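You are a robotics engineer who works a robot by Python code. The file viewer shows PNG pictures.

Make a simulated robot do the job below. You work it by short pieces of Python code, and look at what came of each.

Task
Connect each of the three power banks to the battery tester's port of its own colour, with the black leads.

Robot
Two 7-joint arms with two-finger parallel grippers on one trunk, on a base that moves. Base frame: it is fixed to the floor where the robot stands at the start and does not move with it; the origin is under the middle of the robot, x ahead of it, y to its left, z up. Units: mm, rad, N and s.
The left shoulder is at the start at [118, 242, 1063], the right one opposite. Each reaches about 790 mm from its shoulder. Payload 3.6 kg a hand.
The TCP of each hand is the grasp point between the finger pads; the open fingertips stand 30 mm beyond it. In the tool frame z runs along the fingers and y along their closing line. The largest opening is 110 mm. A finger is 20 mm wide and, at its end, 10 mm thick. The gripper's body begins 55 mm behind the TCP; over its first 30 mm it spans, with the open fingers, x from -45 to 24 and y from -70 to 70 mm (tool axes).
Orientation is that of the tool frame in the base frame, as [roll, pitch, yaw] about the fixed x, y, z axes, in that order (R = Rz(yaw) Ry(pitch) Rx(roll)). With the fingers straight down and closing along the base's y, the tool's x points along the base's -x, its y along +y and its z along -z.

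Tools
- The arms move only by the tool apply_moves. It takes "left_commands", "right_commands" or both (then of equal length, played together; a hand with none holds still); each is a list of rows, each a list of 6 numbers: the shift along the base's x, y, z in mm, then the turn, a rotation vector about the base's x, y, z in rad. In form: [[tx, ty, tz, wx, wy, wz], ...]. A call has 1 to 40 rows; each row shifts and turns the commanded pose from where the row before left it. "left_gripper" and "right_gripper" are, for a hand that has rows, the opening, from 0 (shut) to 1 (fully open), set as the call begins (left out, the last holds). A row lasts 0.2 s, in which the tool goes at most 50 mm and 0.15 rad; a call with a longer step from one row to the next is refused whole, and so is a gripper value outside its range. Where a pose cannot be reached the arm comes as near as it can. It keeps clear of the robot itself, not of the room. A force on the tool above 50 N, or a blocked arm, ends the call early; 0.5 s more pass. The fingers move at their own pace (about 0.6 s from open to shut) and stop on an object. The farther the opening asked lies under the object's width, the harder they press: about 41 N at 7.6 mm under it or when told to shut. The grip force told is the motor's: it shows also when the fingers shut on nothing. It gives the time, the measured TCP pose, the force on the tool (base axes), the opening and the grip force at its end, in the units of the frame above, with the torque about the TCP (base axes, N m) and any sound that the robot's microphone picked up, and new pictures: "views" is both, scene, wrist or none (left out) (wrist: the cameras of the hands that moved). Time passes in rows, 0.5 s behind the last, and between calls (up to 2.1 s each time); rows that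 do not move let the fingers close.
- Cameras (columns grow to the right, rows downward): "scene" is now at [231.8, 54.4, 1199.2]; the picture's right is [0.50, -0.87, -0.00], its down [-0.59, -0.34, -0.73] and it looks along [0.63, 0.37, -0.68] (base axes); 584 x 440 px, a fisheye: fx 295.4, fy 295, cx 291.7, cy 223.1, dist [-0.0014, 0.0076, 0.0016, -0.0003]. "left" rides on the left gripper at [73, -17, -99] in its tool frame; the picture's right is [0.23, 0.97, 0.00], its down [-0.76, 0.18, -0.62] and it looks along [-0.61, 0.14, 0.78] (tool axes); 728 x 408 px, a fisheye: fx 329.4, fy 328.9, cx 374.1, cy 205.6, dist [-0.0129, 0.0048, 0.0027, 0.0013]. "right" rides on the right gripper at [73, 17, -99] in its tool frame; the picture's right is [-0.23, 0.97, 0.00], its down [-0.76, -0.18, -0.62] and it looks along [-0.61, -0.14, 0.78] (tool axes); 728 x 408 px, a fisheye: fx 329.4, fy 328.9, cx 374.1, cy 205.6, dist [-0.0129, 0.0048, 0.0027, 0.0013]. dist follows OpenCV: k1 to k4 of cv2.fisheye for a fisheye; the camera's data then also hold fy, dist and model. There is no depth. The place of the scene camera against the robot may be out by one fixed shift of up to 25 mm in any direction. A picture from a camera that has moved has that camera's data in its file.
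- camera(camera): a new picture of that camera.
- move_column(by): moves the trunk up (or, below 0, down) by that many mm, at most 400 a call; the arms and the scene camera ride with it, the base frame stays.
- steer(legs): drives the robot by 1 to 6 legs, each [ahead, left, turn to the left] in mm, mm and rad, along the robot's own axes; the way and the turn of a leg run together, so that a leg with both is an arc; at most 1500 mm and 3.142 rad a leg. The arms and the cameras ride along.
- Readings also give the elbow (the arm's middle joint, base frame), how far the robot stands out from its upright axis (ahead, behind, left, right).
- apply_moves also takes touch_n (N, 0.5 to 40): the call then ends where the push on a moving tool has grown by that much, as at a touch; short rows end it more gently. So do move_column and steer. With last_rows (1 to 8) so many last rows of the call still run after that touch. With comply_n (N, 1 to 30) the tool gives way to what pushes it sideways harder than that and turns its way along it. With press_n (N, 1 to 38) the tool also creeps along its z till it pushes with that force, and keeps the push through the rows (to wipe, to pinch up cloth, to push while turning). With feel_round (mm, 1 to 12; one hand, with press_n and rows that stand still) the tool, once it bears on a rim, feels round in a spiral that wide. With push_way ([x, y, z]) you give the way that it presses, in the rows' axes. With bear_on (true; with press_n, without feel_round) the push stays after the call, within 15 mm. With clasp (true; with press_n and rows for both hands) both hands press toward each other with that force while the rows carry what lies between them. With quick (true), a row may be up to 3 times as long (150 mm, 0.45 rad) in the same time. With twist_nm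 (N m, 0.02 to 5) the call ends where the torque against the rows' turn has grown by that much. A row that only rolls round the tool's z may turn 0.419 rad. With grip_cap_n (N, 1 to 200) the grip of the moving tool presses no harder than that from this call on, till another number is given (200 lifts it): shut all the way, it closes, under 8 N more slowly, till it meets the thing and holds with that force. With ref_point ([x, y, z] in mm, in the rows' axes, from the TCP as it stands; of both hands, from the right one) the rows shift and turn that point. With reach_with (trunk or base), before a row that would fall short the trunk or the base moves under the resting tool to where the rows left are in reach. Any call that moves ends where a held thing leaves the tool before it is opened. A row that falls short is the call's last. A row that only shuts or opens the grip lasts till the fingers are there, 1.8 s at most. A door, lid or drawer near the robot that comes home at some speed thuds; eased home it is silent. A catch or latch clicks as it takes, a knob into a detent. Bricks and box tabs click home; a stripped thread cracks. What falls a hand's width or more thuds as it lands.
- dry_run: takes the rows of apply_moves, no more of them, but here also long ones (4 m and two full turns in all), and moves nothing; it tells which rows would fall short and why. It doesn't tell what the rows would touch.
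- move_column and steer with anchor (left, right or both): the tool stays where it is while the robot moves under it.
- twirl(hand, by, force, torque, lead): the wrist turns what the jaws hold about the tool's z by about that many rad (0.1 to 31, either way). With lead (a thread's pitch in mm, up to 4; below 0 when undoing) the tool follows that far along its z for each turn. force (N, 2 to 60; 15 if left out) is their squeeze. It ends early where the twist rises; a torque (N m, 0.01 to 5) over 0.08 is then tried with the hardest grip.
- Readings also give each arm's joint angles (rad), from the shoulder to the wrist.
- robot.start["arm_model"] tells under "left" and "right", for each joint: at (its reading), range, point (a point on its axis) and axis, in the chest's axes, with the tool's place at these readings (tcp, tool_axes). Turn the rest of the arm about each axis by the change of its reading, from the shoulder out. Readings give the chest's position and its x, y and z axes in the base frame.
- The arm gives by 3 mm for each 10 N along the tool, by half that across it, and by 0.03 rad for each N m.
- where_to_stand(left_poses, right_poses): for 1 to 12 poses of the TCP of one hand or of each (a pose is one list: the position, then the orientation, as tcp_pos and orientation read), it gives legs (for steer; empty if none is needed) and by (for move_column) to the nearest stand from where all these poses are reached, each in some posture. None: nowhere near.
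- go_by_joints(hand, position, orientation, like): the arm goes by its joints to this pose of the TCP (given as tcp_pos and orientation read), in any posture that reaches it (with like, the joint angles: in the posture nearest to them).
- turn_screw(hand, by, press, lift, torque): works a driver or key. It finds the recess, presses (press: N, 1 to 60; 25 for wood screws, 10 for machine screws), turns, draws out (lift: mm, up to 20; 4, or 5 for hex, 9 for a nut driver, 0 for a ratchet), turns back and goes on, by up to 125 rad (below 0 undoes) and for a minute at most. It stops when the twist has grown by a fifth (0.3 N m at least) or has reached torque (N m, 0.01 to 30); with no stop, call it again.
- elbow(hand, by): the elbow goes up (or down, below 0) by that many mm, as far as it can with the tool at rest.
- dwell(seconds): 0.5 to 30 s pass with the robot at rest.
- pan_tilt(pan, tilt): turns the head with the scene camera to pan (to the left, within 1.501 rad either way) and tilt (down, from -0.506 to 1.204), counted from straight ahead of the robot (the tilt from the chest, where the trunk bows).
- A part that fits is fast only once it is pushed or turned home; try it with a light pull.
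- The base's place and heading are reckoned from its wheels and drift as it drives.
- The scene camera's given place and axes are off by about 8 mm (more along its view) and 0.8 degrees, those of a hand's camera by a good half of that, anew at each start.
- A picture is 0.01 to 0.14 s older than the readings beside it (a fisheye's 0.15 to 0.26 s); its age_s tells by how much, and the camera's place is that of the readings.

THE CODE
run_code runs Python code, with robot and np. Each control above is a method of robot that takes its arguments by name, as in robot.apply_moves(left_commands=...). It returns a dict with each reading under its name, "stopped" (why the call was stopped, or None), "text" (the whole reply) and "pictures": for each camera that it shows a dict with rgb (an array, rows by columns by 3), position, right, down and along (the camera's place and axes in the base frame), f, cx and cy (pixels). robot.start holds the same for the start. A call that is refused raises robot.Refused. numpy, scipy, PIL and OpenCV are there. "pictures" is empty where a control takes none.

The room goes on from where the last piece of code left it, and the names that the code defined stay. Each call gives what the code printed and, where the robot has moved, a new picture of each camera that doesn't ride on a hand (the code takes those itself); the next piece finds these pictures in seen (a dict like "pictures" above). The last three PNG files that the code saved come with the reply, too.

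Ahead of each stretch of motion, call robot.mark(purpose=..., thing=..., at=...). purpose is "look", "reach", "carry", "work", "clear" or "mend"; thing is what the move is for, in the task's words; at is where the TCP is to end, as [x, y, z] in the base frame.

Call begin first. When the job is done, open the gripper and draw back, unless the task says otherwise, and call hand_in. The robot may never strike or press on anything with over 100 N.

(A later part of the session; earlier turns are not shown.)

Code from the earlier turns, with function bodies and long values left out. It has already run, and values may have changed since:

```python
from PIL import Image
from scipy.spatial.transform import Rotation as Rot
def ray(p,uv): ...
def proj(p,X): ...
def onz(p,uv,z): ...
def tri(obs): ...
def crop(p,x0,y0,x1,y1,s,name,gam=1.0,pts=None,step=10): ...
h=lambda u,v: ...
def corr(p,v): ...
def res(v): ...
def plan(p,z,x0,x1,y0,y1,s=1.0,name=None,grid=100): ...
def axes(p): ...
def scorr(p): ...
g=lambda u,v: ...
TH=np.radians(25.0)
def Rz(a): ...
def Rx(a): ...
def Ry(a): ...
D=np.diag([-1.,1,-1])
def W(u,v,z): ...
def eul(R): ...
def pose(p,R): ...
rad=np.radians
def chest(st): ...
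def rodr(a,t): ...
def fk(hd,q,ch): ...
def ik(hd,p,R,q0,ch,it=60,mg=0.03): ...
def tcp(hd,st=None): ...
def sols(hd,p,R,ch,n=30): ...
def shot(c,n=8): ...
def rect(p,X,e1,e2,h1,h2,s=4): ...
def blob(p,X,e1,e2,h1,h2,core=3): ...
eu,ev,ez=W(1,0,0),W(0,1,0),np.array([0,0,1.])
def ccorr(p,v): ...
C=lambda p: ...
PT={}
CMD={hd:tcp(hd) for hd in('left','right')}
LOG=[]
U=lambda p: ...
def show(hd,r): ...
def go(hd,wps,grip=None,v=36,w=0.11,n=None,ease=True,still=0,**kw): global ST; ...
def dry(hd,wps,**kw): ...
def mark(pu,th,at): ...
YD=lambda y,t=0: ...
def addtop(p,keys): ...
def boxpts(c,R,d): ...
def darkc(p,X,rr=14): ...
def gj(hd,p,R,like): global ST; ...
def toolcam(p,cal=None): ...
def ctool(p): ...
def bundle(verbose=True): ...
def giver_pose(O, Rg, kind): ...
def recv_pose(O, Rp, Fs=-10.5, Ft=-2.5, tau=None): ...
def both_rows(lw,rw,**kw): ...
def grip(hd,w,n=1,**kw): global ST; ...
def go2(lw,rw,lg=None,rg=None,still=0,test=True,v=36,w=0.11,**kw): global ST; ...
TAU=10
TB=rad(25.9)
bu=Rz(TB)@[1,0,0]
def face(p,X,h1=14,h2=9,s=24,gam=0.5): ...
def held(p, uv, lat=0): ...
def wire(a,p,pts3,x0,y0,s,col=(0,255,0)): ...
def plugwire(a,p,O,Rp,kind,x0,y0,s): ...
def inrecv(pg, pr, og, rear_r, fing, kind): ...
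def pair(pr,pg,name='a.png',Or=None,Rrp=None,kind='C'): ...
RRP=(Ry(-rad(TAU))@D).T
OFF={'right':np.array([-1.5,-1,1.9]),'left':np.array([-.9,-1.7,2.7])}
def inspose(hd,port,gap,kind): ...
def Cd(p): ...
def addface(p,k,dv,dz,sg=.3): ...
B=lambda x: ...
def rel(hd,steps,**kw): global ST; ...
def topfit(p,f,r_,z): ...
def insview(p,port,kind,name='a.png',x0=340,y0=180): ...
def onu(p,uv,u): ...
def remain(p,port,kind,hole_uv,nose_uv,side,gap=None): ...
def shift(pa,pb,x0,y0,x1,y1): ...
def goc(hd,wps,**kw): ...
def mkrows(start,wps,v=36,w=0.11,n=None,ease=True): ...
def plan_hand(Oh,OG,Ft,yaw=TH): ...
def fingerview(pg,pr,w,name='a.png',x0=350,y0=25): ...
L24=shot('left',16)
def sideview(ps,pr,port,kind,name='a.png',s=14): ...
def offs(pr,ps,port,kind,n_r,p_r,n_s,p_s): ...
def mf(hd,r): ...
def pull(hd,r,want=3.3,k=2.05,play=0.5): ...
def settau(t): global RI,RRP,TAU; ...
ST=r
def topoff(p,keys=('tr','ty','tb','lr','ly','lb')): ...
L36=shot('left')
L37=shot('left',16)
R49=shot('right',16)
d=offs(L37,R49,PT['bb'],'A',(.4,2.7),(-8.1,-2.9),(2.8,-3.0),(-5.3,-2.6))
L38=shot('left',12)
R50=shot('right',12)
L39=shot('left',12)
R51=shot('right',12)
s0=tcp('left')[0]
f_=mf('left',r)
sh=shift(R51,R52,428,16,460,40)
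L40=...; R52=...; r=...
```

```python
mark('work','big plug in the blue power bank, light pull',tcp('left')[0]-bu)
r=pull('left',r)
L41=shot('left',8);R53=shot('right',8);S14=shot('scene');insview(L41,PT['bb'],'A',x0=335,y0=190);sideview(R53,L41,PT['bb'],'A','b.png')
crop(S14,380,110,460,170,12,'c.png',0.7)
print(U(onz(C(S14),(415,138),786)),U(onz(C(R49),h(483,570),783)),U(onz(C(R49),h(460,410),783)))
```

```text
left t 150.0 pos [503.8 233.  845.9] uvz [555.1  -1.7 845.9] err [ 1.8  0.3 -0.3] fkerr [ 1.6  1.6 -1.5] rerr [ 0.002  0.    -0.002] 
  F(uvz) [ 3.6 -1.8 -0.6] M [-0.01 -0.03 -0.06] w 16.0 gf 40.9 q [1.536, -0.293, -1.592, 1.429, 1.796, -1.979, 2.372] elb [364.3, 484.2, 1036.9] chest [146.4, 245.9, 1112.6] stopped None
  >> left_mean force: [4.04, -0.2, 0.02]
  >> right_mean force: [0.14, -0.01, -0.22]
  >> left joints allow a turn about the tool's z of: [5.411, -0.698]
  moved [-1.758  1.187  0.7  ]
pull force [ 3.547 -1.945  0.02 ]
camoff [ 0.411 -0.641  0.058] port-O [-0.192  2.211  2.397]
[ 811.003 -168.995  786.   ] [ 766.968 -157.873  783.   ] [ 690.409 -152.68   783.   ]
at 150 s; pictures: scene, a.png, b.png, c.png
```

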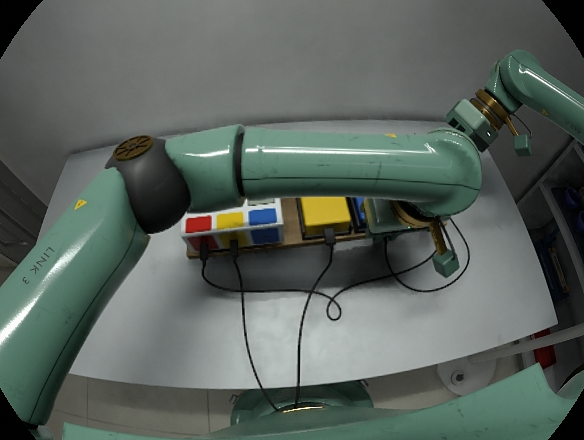

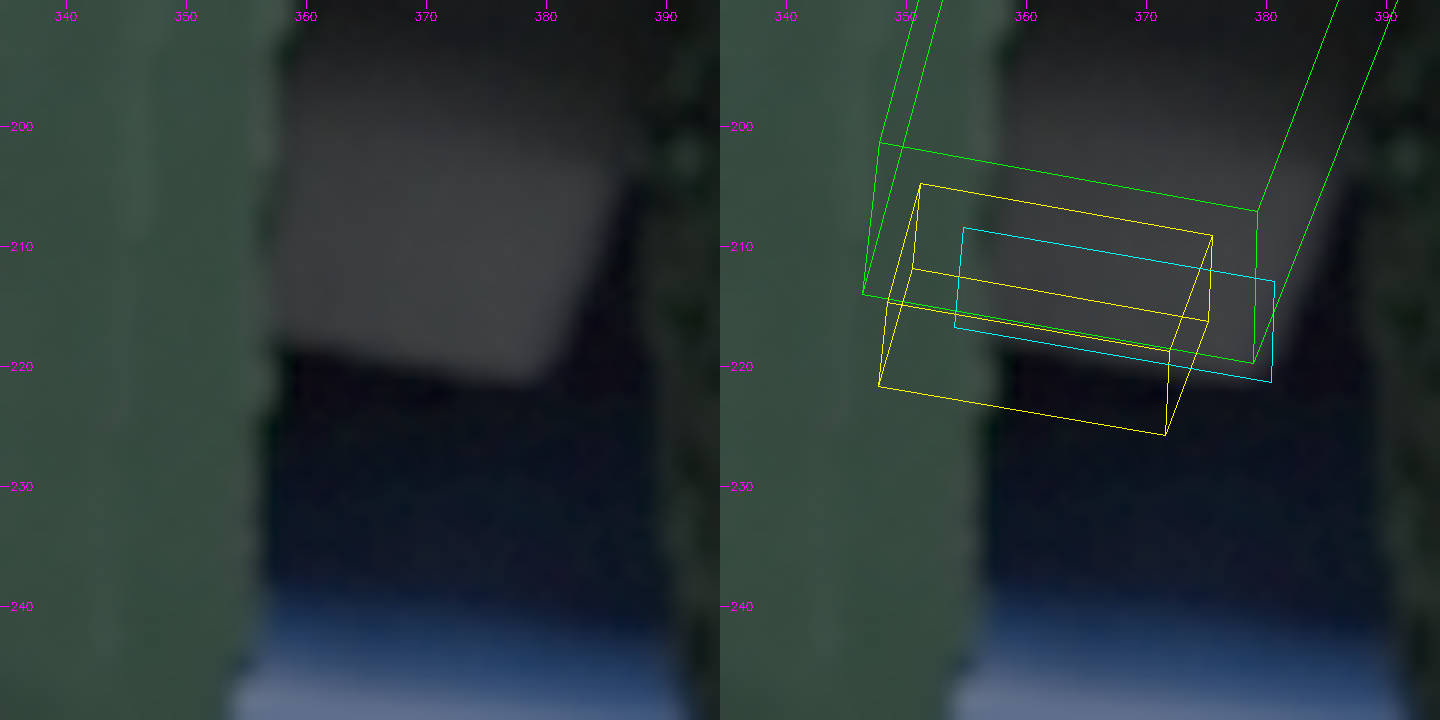

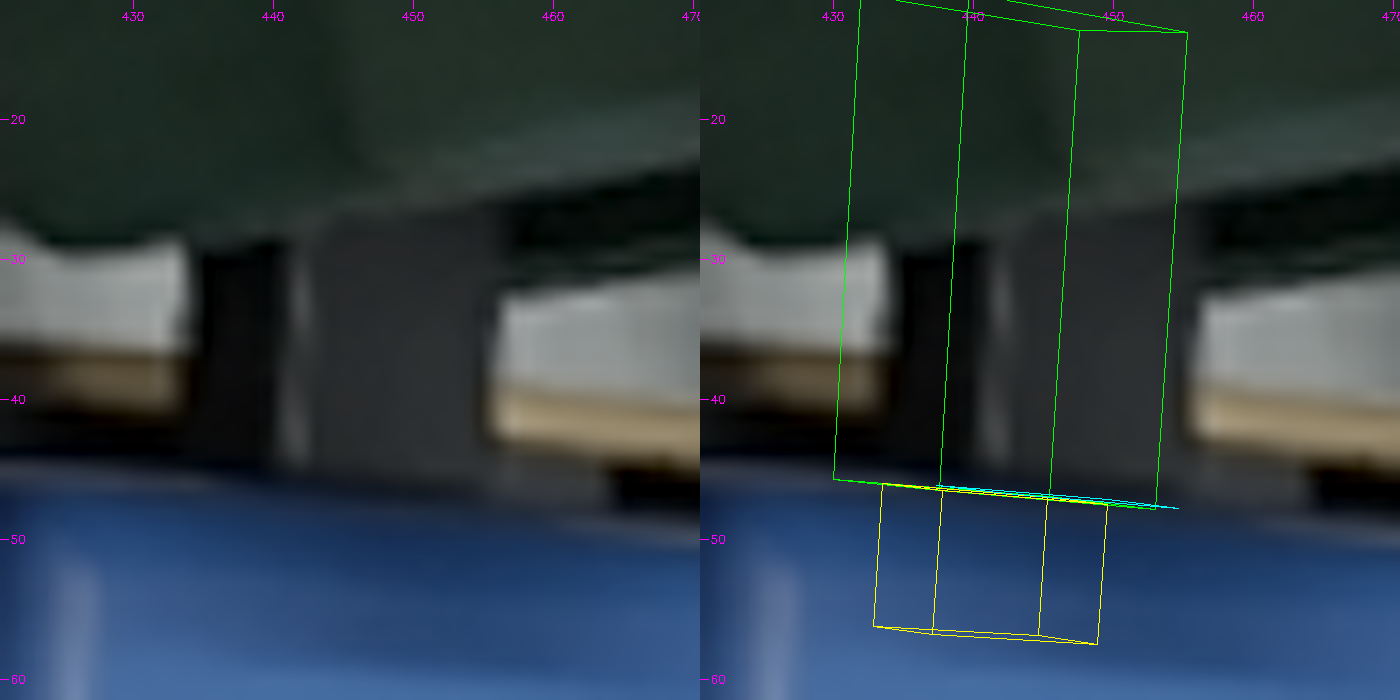

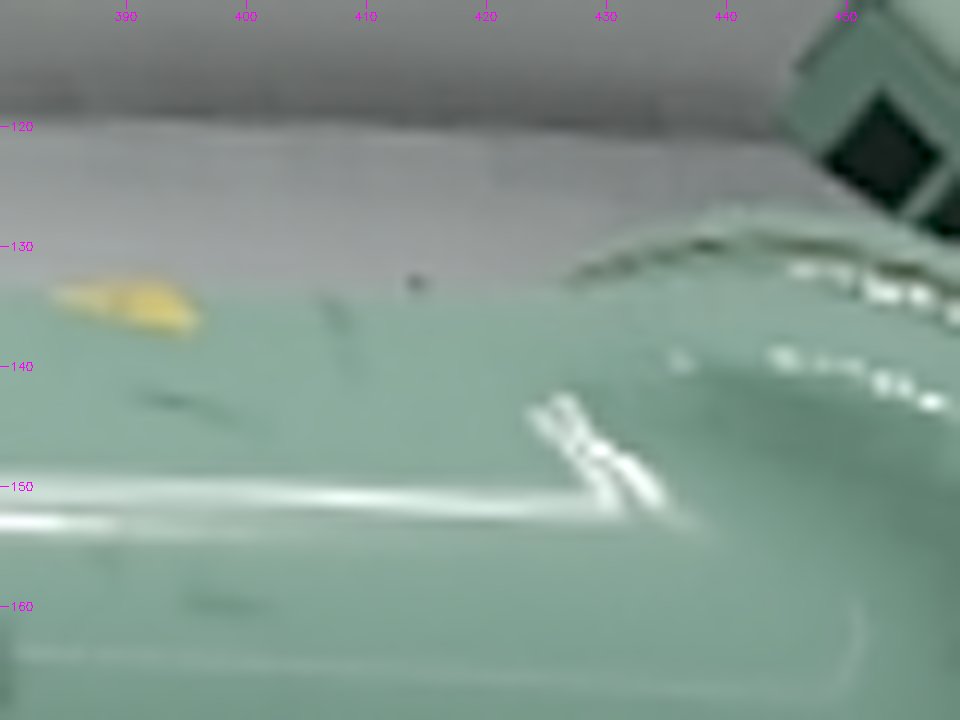

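```python
mark('clear','big plug in the blue power bank',W(585,290,990))
grip('left',30)
pl,Rl=CMD['left'];pp=W(758,-163,875)
mark('reach','small plug of the right black lead',pp)
go2([(pl+ez*70,Rl),(W(560,130,970),Rz(TH)@Rx(rad(-20))@Ry(-rad(TAU))@D),(W(585,290,990),Rz(TH)@Rx(rad(-45))@Ry(-rad(TAU))@D)],[(W(715,-145,908),Rz(rad(32))@Rx(rad(12))@D),(pp,YD(27))],rg=44,v=30,w=.115)
R54=shot('right');S15=shot('scene');crop(R54,280,60,480,240,6,'a.png',0.6);crop(R54,0,0,728,408,2,'b.png',0.7,step=50);crop(S15,170,100,510,360,4.2,'c.png',0.8,step=50)
```

```text
left t 151.0 pos [503.5 232.6 846.4] uvz [554.6  -2.  846.4] err [ 1.5 -0.1  0.2] fkerr [ 0.4 -0.4 -0.7] rerr [ 0.001  0.004 -0.001] 
  F(uvz) [ 0.2  0.  -0.4] M [-0.01  0.   -0.01] w 29.6 gf 0.1 q [1.536, -0.297, -1.59, 1.426, 1.801, -1.979, 2.37] elb [364.3, 488.3, 1035.3] chest [145.9, 245.9, 1112.6] stopped None
  >> left_mean force: [0.35, -0.05, -0.27]
  >> right_mean force: [-0.03, 0.3, 0.04]
  >> left joints allow a turn about the tool's z of: [5.411, -0.698]
left t 154.3 pos [409.5 508.7 989.4] uvz [586.1 288.  989.4] err [ 1.9 -1.4 -0.6] fkerr [ 2.  -2.   2.5] rerr [ 0.005  0.001 -0.002] 
  F(uvz) [-0.1  0.4  0.2] M [0.01 0.02 0.  ] w 29.6 gf 0.1 q [1.058, 0.901, -0.644, 2.29, 2.014, -1.532, 1.669] elb [111.5, 757.3, 992.6] chest [145.8, 245.0, 1115.3] stopped None
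  >> left joints allow a turn about the tool's z of: [5.411, -1.396]
  >> right joints allow a turn about the tool's z of: [2.269, -4.189]
right t 154.3 pos [756.3 171.7 875.9] uvz [ 758.  -164.   875.9] err [ 0.4 -0.9  0.9] fkerr [ 0.8 -1.9  1.2] rerr [-0.     0.002 -0.002] 
  F(uvz) [ 0.3 -0.3 -0.4] M [-0.03 -0.01  0.04] w 43.7 gf 0.1 q [1.81, 0.801, -1.749, 1.321, 2.14, -1.695, 1.007] elb [568.7, -45.8, 1106.9] chest [145.8, 245.0, 1115.3] stopped None
  >> left joints allow a turn about the tool's z of: [5.411, -1.396]
  >> right joints allow a turn about the tool's z of: [2.269, -4.189]
at 154 s; pictures: scene, a.png, b.png, c.png
```

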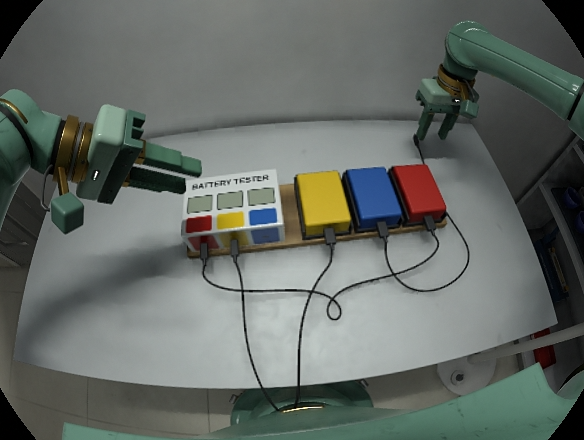

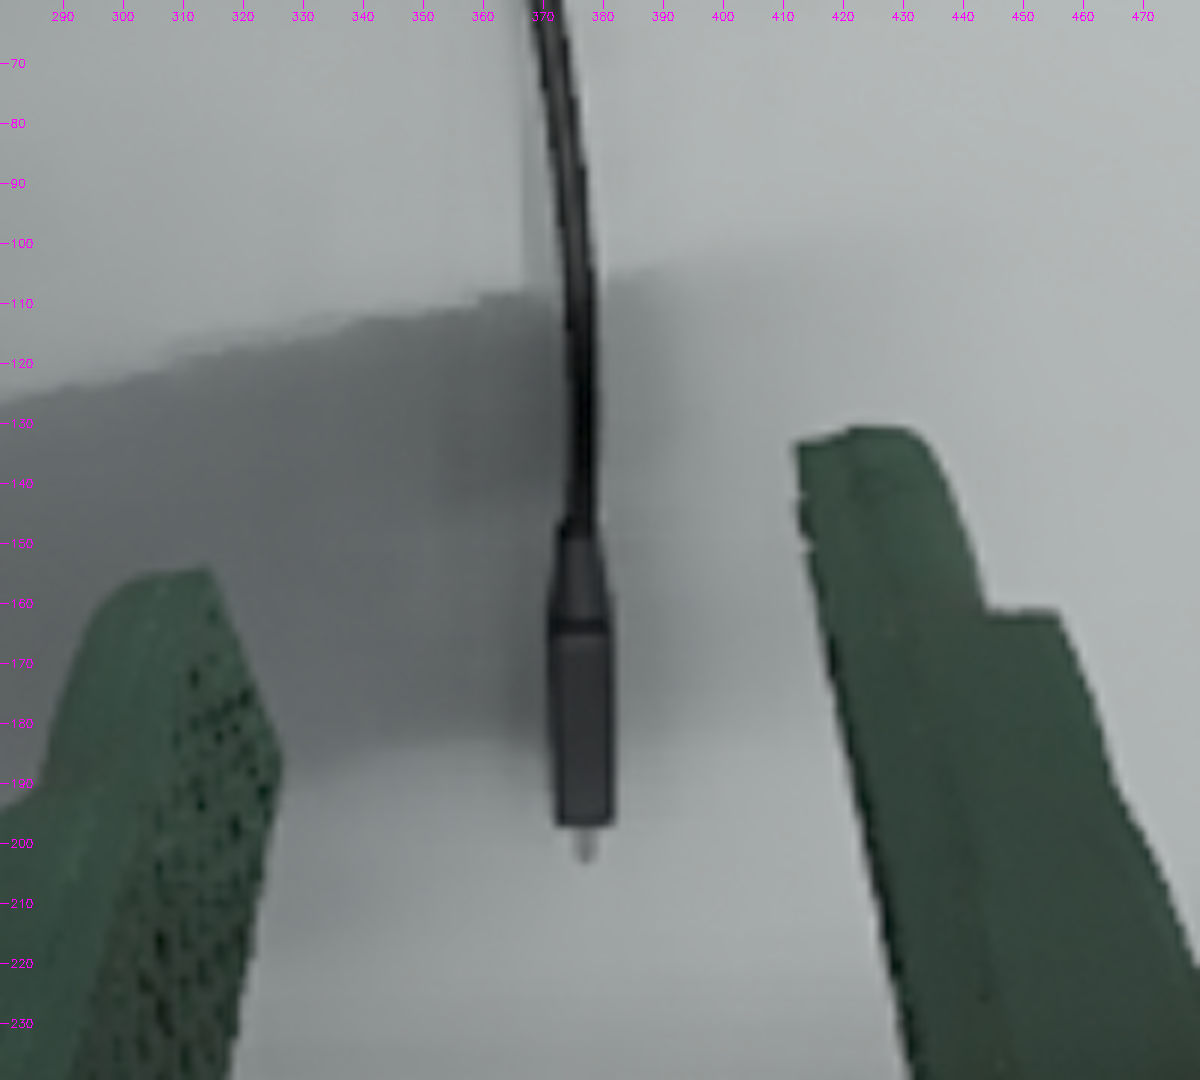

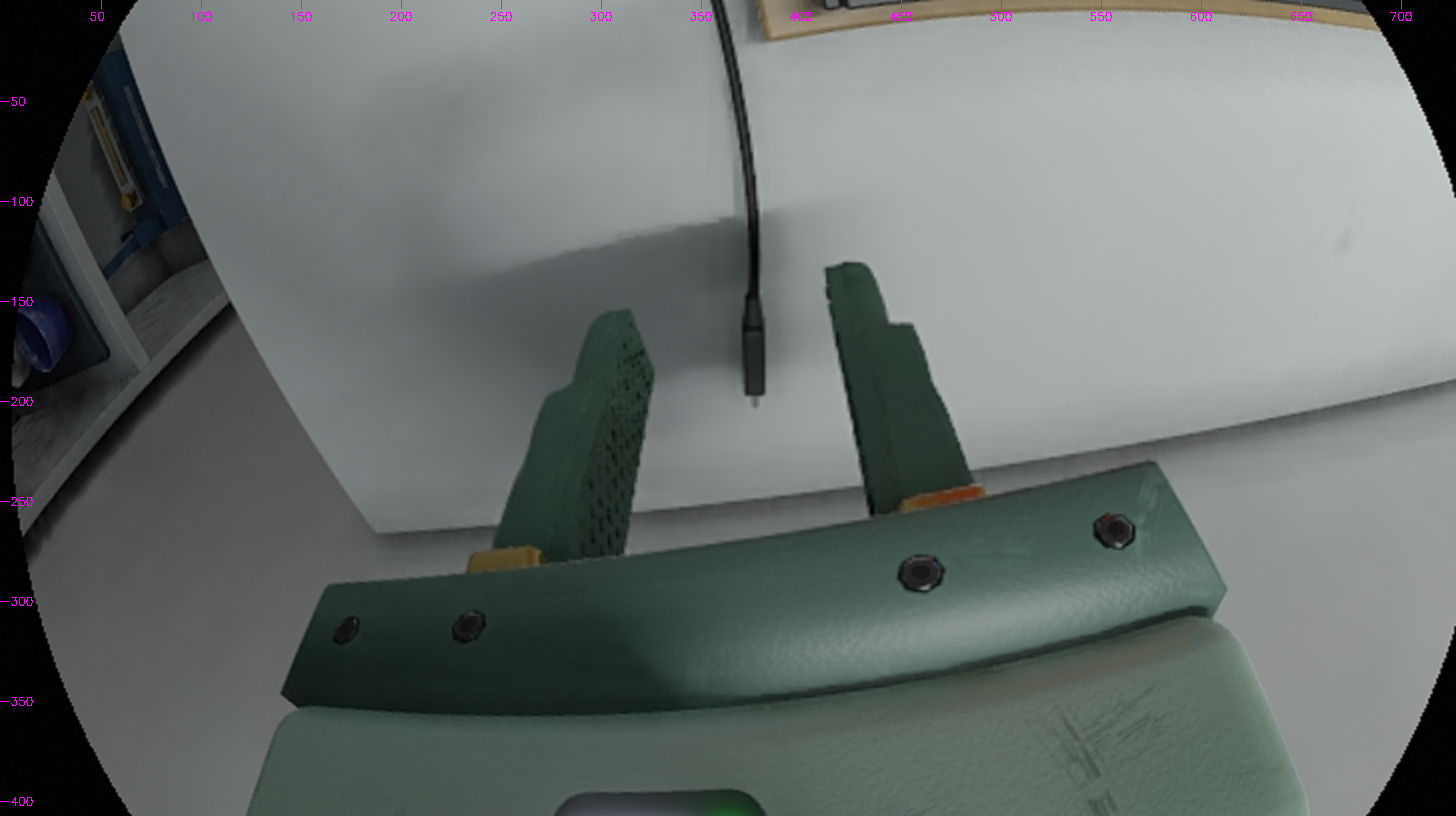

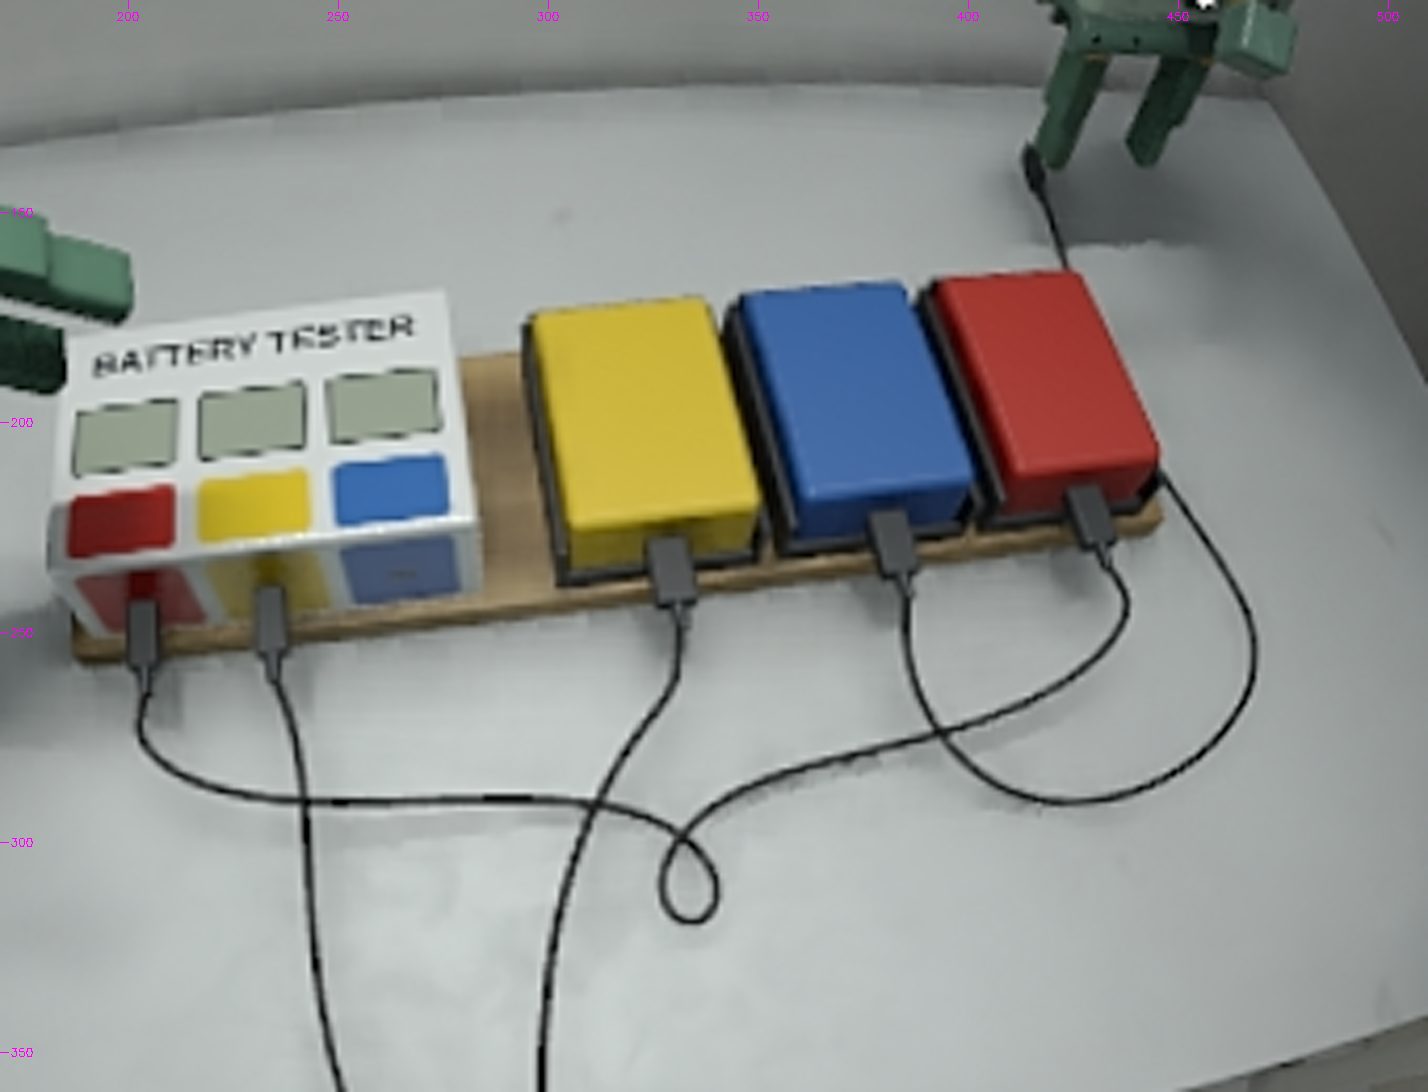

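```python
import inspect
F,yw=topfit(R54,(377,197.3),(376.2,164.3),793.2)
crop(R54,330,130,420,240,9,'a.png',0.55,[(377,197.3),(376.2,164.3)])
Image.fromarray(R54['rgb'].astype(np.uint8)).save('b.png')
S=shot('scene',3);Image.fromarray(S['rgb'].astype(np.uint8)).resize((1168,880)).save('c.png')
fw=np.array([np.cos(rad(yw)),np.sin(rad(yw)),0]);p=F+fw*2.3-OFF['right'];p[2]=812
R_=YD(yw)
nw=np.array([.92,.392,0])
for x in(-45,24):
  for y in(-70,70):print((p+R_@np.array([x,y,-60]))@nw)
print(U(p),U(F))
for h,c,r in LOG[-40:]:print(h,np.round(U(c[0]),1),r.get(h+'_gripper_opening',None),r['stopped'])
```

```text
front [812.222 190.669 793.2  ] len 27.12719708728797 yaw 15.39227129338806 camoff [-0.813 -2.327 -0.823]
861.2909963497616
880.0156401033267
792.9087024561762
811.6333462097413
[ 820.818 -169.179  812.   ] [ 816.703 -170.455  793.2  ]
right [576.  315.3 947.2] None None
left [612. 415. 870.] None None
right [535.5 287.5 849.9] None None
right [546.1 289.1 847.9] None stopped in row 7 (right hand): the force on the tool changed by as much as was asked; the commanded pose now lies on the row's line, as far along as the tool got
left [785.5 395.  865. ] None None
right [560. 200. 960.] None None
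left [829.8 386.9 812.3] None None
left [602.5 341.  951.7] None None
right [572.1 293.4 968.7] None None
right [573.4 307.2 953. ] None None
left [617.5 383.4 994.1] None None
right [537.7 -92.3 849.2] None None
right [789.7  -7.8 866. ] None None
right [785.9 -46.9 813. ] None None
left [595.6 218.9 995.9] None None
right [627.8 108.4 956.6] None None
left [595.6 158.9 973.9] None None
left [601.9 141.  954.8] None None
left [539.4  88.9 847.5] None None
right [590. -40. 910.] None None
left [585. 290. 995.] None None
right [752.  25. 890.] None None
right [738.7 -22.1 812.6] None None
right [ 525.  135. 1060.] None None
left [580. 390. 890.] None None
right [544.1 236.9 856.4] None None
left [585. 385. 990.] None None
right [570. 150. 965.] None None
right [ 759.  -155.2  868. ] None None
right [ 786.8 -130.5  813. ] None None
right [ 785.7 -131.5  813. ] None None
left [592.3  93.7 967.5] None None
right [622.3  43.2 951.8] None None
left [593.8  77.6 952.2] None None
left [596.4  74.3 950.8] None None
left [596.4  75.  950.2] None None
left [541.2   2.5 847.3] None None
right [ 640. -112.  905.] None None
left [585. 290. 990.] None None
right [ 758. -163.  875.] None None
at 154 s; pictures: a.png, b.png, c.png
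```

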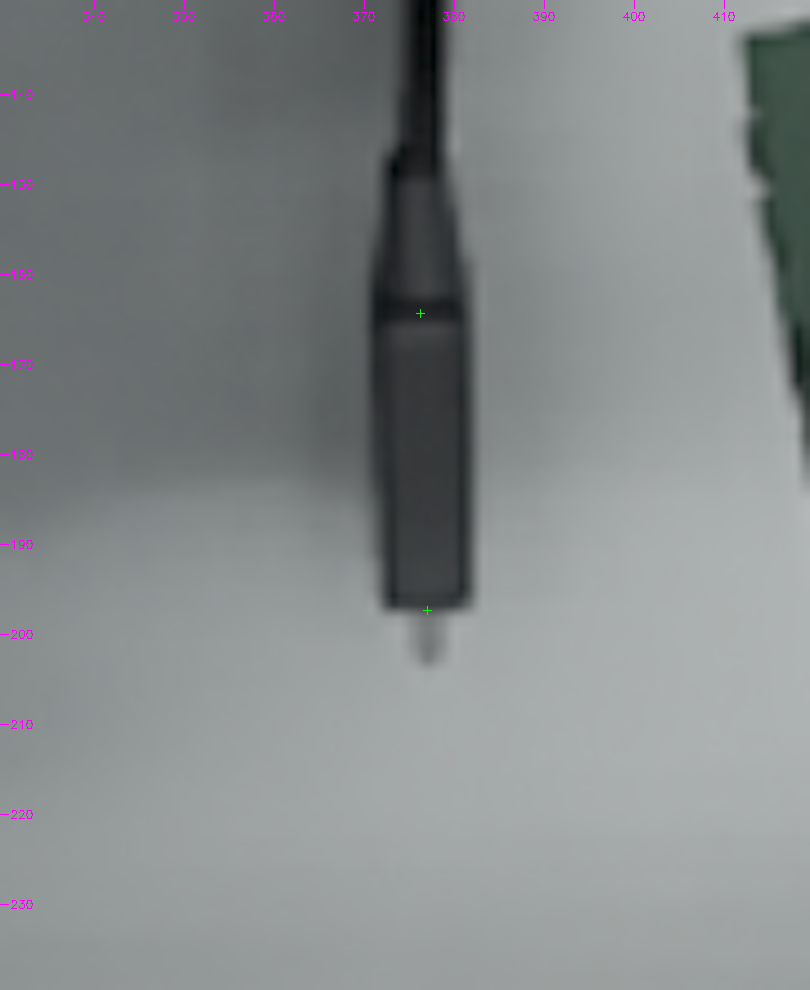

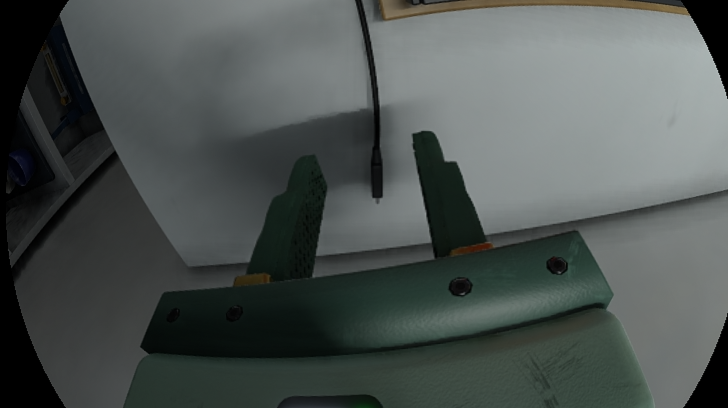

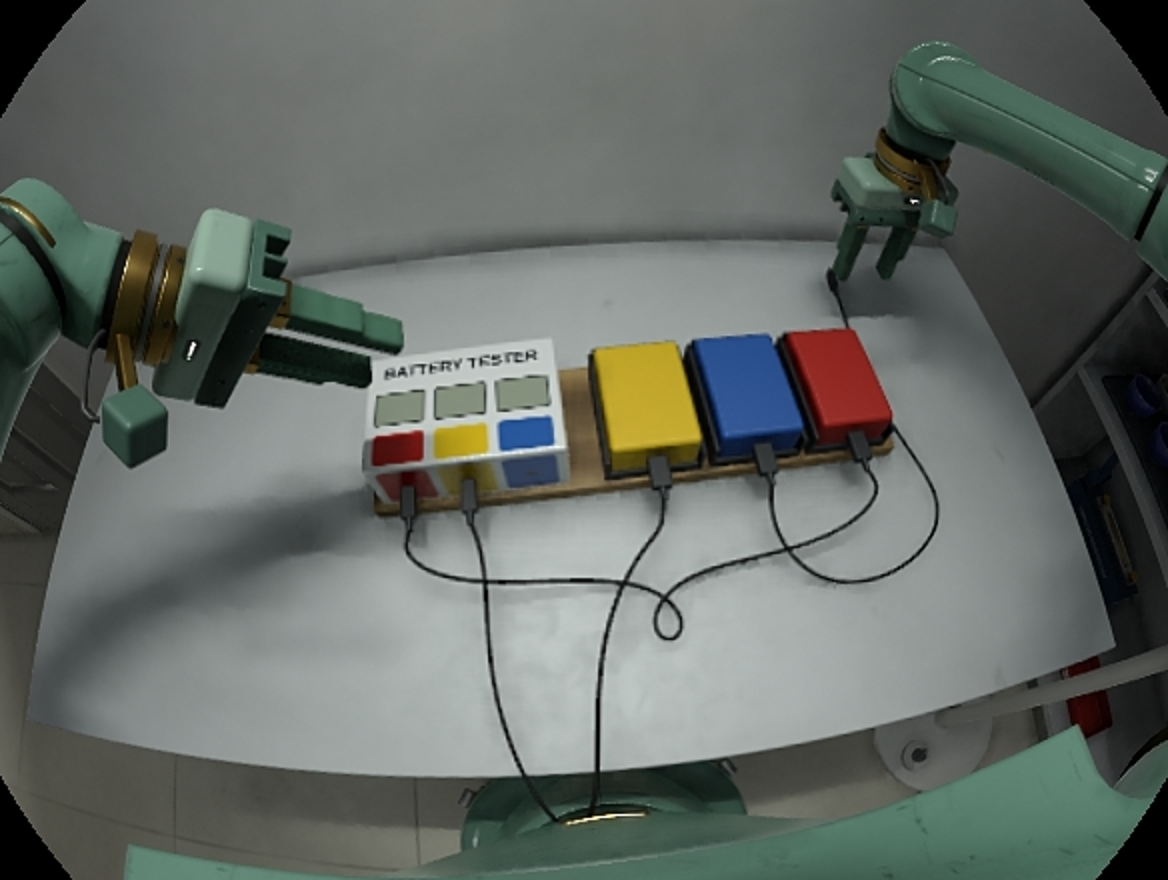

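```python
print([k for k in ST])
F,yw=topfit(R54,(377.1,197.2),(376.2,165.2),793.2)
```

```text
['stopped', 'text', 'time', 'left_tcp_pos', 'left_orientation', 'left_contact_force', 'left_moment', 'left_width', 'left_gripper_force', 'left_joint angles', 'left_elbow', 'right_tcp_pos', 'right_orientation', 'right_contact_force', 'right_moment', 'right_width', 'right_gripper_force', 'right_joint angles', 'right_elbow', "left joints allow a turn about the tool's z of", "right joints allow a turn about the tool's z of", 'trunk travel left (down, up)', 'robot x, y, heading', 'stands out', 'chest position', 'chest axes', 'head pan, tilt', 'pictures']
front [812.12  190.715 793.2  ] len 26.34858296726663 yaw 15.579732064002616 camoff [-0.813 -2.327 -0.823]
at 154 s; pictures: none, as the robot has not moved
```

```python
ch=chest(ST) if len(inspect.signature(chest).parameters) else chest()
fw=np.array([np.cos(rad(yw)),np.sin(rad(yw)),0]);p=F+fw*2.3-OFF['right'];p[2]=812.6
for y_ in(yw,18):
  q,e=ik('right',p,YD(y_),ST['right_joint angles'],ch);pts=fk('right',q,ch)[2];print(q,e);print(np.round(pts@nw),[np.round(U(x)) for x in pts])
print(robot.dry_run(right_commands=mkrows(CMD['right'],[(p+ez*22-fw*4,YD(yw)),(p,YD(yw))],v=15,w=.11))['text'])
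print(tcp('right'),ST['right_joint angles'])
```

```text
[ 1.654  0.513 -1.717  0.739  2.122 -1.596  0.874] 0.00029376688030193144
[257. 260. 342. 548. 642. 826. 826.] [array([ 256.,  -13., 1111.]), array([ 257.,  -81., 1111.]), array([ 338., -126., 1100.]), array([ 541., -206., 1067.]), array([ 635., -214., 1048.]), array([ 821., -169., 1003.]), array([ 821., -169.,  948.])]
[ 1.652  0.514 -1.711  0.739  2.118 -1.598  0.833] 0.0002950555476528801
[257. 260. 342. 548. 642. 826. 826.] [array([ 256.,  -13., 1111.]), array([ 257.,  -81., 1111.]), array([ 338., -126., 1100.]), array([ 541., -206., 1067.]), array([ 635., -214., 1048.]), array([ 821., -169., 1003.]), array([ 821., -169.,  948.])]
every row is in reach
(array([756.3, 171.7, 875.9]), array([[-0.892, -0.453, -0.002],
       [-0.453,  0.892, -0.   ],
       [ 0.002,  0.001, -1.   ]])) [1.81, 0.801, -1.749, 1.321, 2.14, -1.695, 1.007]
at 154 s; pictures: scene
```

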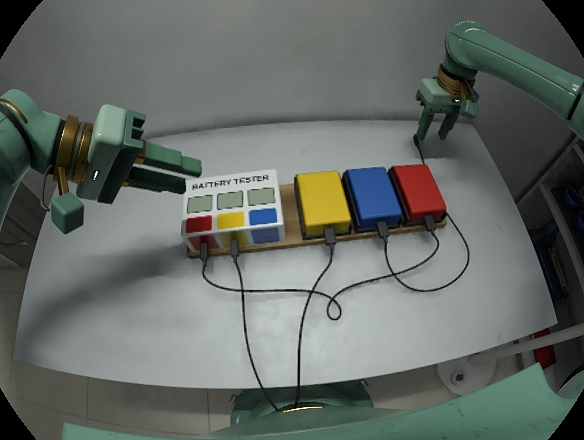

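```python
mark('reach','small plug of the blue bank\'s black lead',p)
r=goc('right',[(p+ez*22-fw*4,YD(yw)),(p,YD(yw))],grip=24,v=15)
R55=shot('right');F2,yw2=None,None
t_,R_=ctool(R55);print(t_-CMD['right'][0])
pts=[proj(C(R55),F),proj(C(R55),F-fw*26.2)];print(pts)
crop(R55,310,60,430,220,6,'a.png',0.55,pts)
```

```text
right t 156.3 pos [814.8 193.  813.8] uvz [ 820.  -169.4  813.8] err [-0.5 -0.6  1.2] fkerr [ 0.1 -1.8  2.9] rerr [ 0.001 -0.001  0.001] 
  F(uvz) [-0.1 -1.3  0.2] M [-0.01 -0.02 -0.01] w 23.8 gf 0.0 q [1.655, 0.524, -1.705, 0.754, 2.112, -1.604, 0.883] elb [575.0, 40.3, 1065.7] chest [145.7, 245.1, 1115.4] stopped None
  >> right joints allow a turn about the tool's z of: [2.269, -3.84]
[-1.433 -1.289  1.884]
[array([363.422, 166.979]), array([347.962, 114.065])]
at 156 s; pictures: scene, a.png
```

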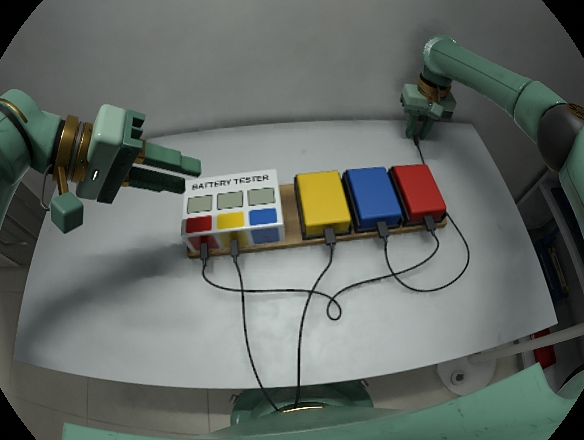

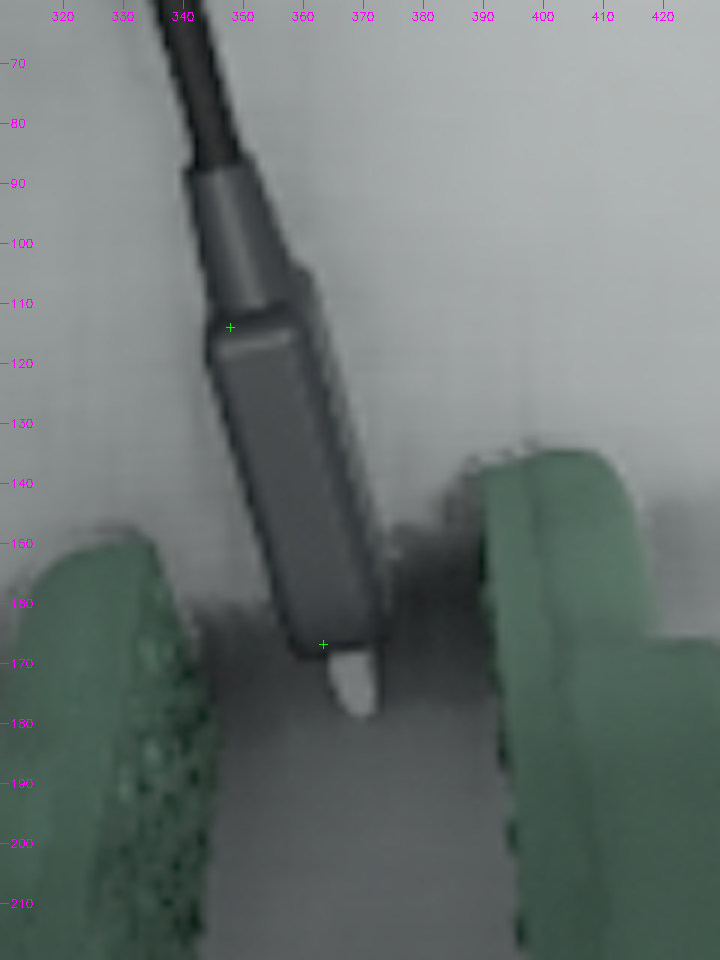

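```python
F2,yw2=topfit(R55,(364.6,168.2),(351.8,114.6),793.2)
print(R_.T@(F2-t_),t_)
# triangulate with R54
def tri(pa,ua,pb,ub):
    o1,d1=ray(C(pa),ua);o2,d2=ray(C(pb),ub);s=np.linalg.lstsq(np.c_[d1,-d2],o2-o1,rcond=None)[0];return (o1+d1*s[0]+o2+d2*s[1])/2,np.linalg.norm(o1+d1*s[0]-o2-d2*s[1])
print(tri(R54,(377.1,197.2),R55,(364.6,168.2)),tri(R54,(376.2,165.2),R55,(351.8,114.6)))
for h,c,r in LOG:
    if h=='right' and c[0][2]<816:print(np.round(U(c[0]),1),np.round(U(np.array(r['right_tcp_pos'])),1),r['right_contact_force'])
```

```text
front [812.741 191.257 793.2  ] len 26.36127133285533 yaw 13.19855997723357 camoff [-1.433 -1.289  1.884]
[ 1.364 -0.683 21.287] [813.875 192.329 814.484]
(array([814.566, 191.318, 790.06 ]), np.float64(0.26984853558041516)) (array([789.768, 184.766, 787.536]), np.float64(0.698322925162409))
[785.9 -46.9 813. ] [787.1 -44.3 812.1] [0.3, 0.2, 0.5]
[738.7 -22.1 812.6] [739.6 -19.6 812.7] [-0.3, -0.5, 0.0]
[ 786.8 -130.5  813. ] [ 786.3 -130.9  812.6] [0.0, 0.0, 0.2]
[ 785.7 -131.5  813. ] [ 786.5 -131.   813.9] [0.1, 0.3, 0.7]
[ 820.7 -169.1  812.6] [ 820.  -169.4  813.8] [0.4, -1.2, 0.2]
at 156 s; pictures: none, as the robot has not moved
```

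```python
r=grip('right',0)
R56=shot('right');t_,R_=ctool(R56)
crop(R56,310,60,430,220,6,'a.png',0.55,[proj(C(R56),t_+R_@np.array([x,0,21.3])) for x in(24,26,28)])
```

```text
right t 156.8 pos [814.8 193.1 813.9] uvz [ 820.1 -169.3  813.9] err [-0.5 -0.5  1.3] fkerr [-0.3 -1.2  2.8] rerr [0.    0.001 0.001] 
  F(uvz) [ 0.  -0.4  0.3] M [-0.    0.02 -0.03] w 6.8 gf 40.7 q [1.655, 0.524, -1.705, 0.756, 2.112, -1.604, 0.885] elb [575.0, 40.3, 1065.7] chest [145.7, 245.2, 1115.3] stopped None
  >> left_mean force: [0.32, 0.37, -0.15]
  >> right_mean force: [-0.08, -0.06, -0.14]
  >> right joints allow a turn about the tool's z of: [2.269, -3.84]
at 157 s; pictures: scene, a.png
```

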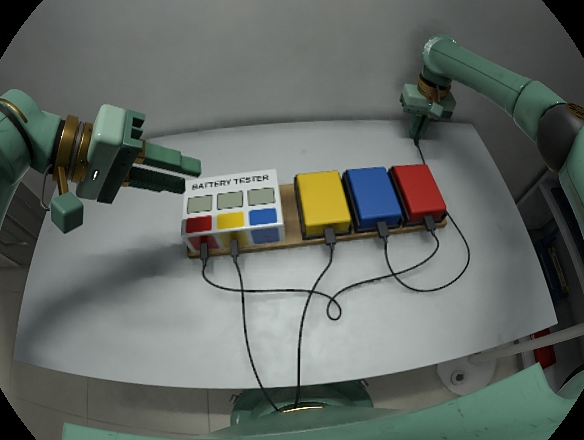

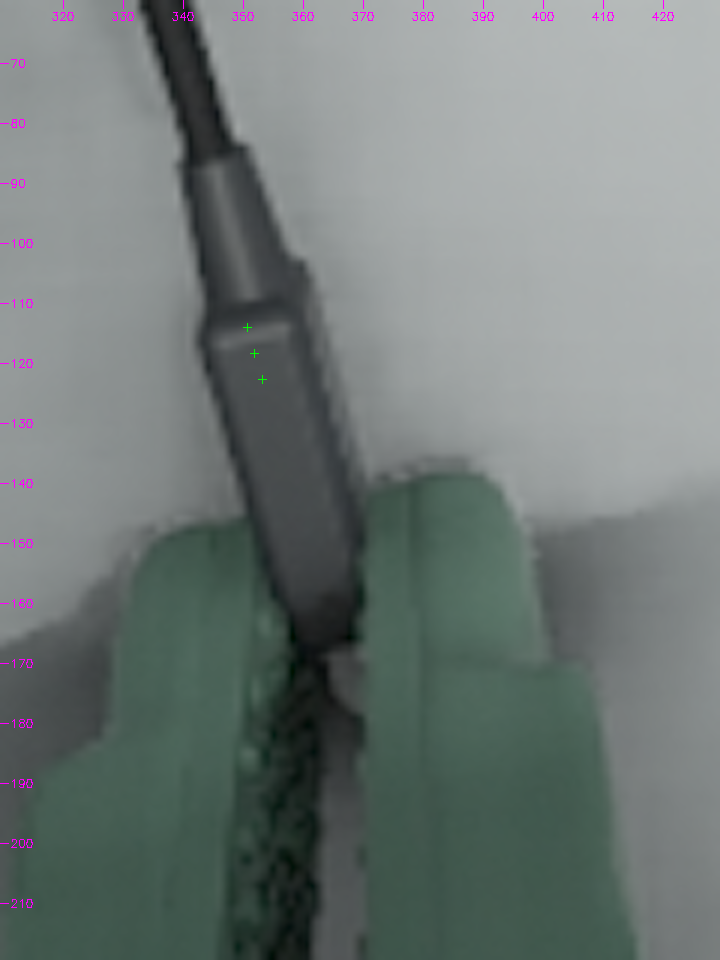

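```python
OG=np.array([2.0,0,26.6]);Oh=W(603,135,940)
gp,rp,pre,WANT=plan_hand(Oh,OG,-4);print(U(gp[0]),U(rp[0]),U(pre[0]),WANT)
p0=CMD['right'][0]
rw=[(p0+ez*45-eu*15,YD(yw)),(W(720,-160,925),YD(22)),(W(620,-90,955),Rz(TH)@Rx(rad(15))@D),(W(604,30,960),Rz(TH)@Rx(rad(38))@D),gp]
lw=[(pre[0]+ev*70+ez*24,pre[1]),(pre[0]+ev*35+ez*20,pre[1]),pre]
a=both_rows(lw,rw,v=30,w=.11);print(len(a['left_commands']),robot.dry_run(**a)['text'])
```

```text
[605.    116.191 958.809] [577.142 151.835 956.835] [572.801 169.244 974.244] [-21.331   0.     27.936]
18 every row is in reach
at 157 s; pictures: scene
```

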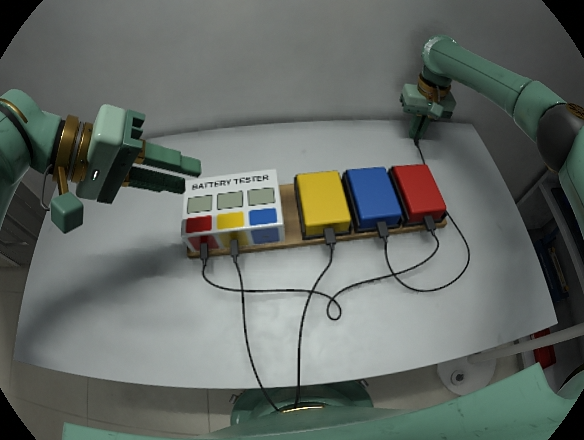

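```python
rw=[(p0+ez*45-eu*15,YD(yw)),(W(725,-150,925),YD(22)),(W(630,-60,958),Rz(TH)@Rx(rad(12))@D),(W(605,45,962),Rz(TH)@Rx(rad(34))@D),gp]
a=both_rows(lw,rw,v=30,w=.11);q=ST['right_joint angles'];pp,RR=CMD['right'];ch=chest(ST);el=[]
for row in a['right_commands']:
    pp=pp+row[:3];RR=Rot.from_rotvec(row[3:]).as_matrix()@RR;q,e=ik('right',pp,RR,q,ch);el.append(U(fk('right',q,ch)[2][3]))
el=np.array(el);print(np.round(el[np.argmin(el[:,1])]))
if el[:,1].min()>-362:
    mark('carry','small plug of the blue bank\'s black lead',gp[0])
    r=go2(lw,rw,lg=28,v=30)
    L57=shot('left');R57=shot('right');pair(L57,R57,Or=WANT+[0,0,25],Rrp=RRP,kind='C');fingerview(R57,L57,28,'b.png',x0=250)
```

```text
[ 450. -326. 1141.]
left t 160.7 pos [445.9 393.3 974.2] uvz [570.3 168.  974.2] err [-1.7 -2.2 -0. ] fkerr [-0.8 -2.7  1. ] rerr [ 0.005  0.003 -0.002] 
  F(uvz) [-0.2 -0.5  0.1] M [-0.01  0.02  0.01] w 29.6 gf 0.1 q [1.176, 0.539, -0.915, 2.281, 1.681, -1.588, 2.011] elb [213.1, 700.8, 961.4] chest [145.9, 245.2, 1114.9] stopped None
  >> left joints allow a turn about the tool's z of: [5.061, -0.873]
  >> right joints allow a turn about the tool's z of: [2.443, -4.712]
right t 160.7 pos [498.8 360.1 959. ] uvz [604.3 115.6 959. ] err [-0.4 -0.9  0.2] fkerr [ 0.7 -1.4  2. ] rerr [-0.002  0.     0.003] 
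  F(uvz) [-0.1  0.2 -0.9] M [0.01 0.   0.02] w 6.8 gf 41.0 q [1.728, 0.819, -1.545, 2.084, 2.063, -0.972, 1.422] elb [568.2, -46.1, 1094.2] chest [145.9, 245.2, 1114.9] stopped None
  >> left joints allow a turn about the tool's z of: [5.061, -0.873]
  >> right joints allow a turn about the tool's z of: [2.443, -4.712]
[[379.3, 70.4], [380.6, 91.3], [395.5, 107.9], [400.1, 136.2]]
at 161 s; pictures: scene, a.png, b.png
```

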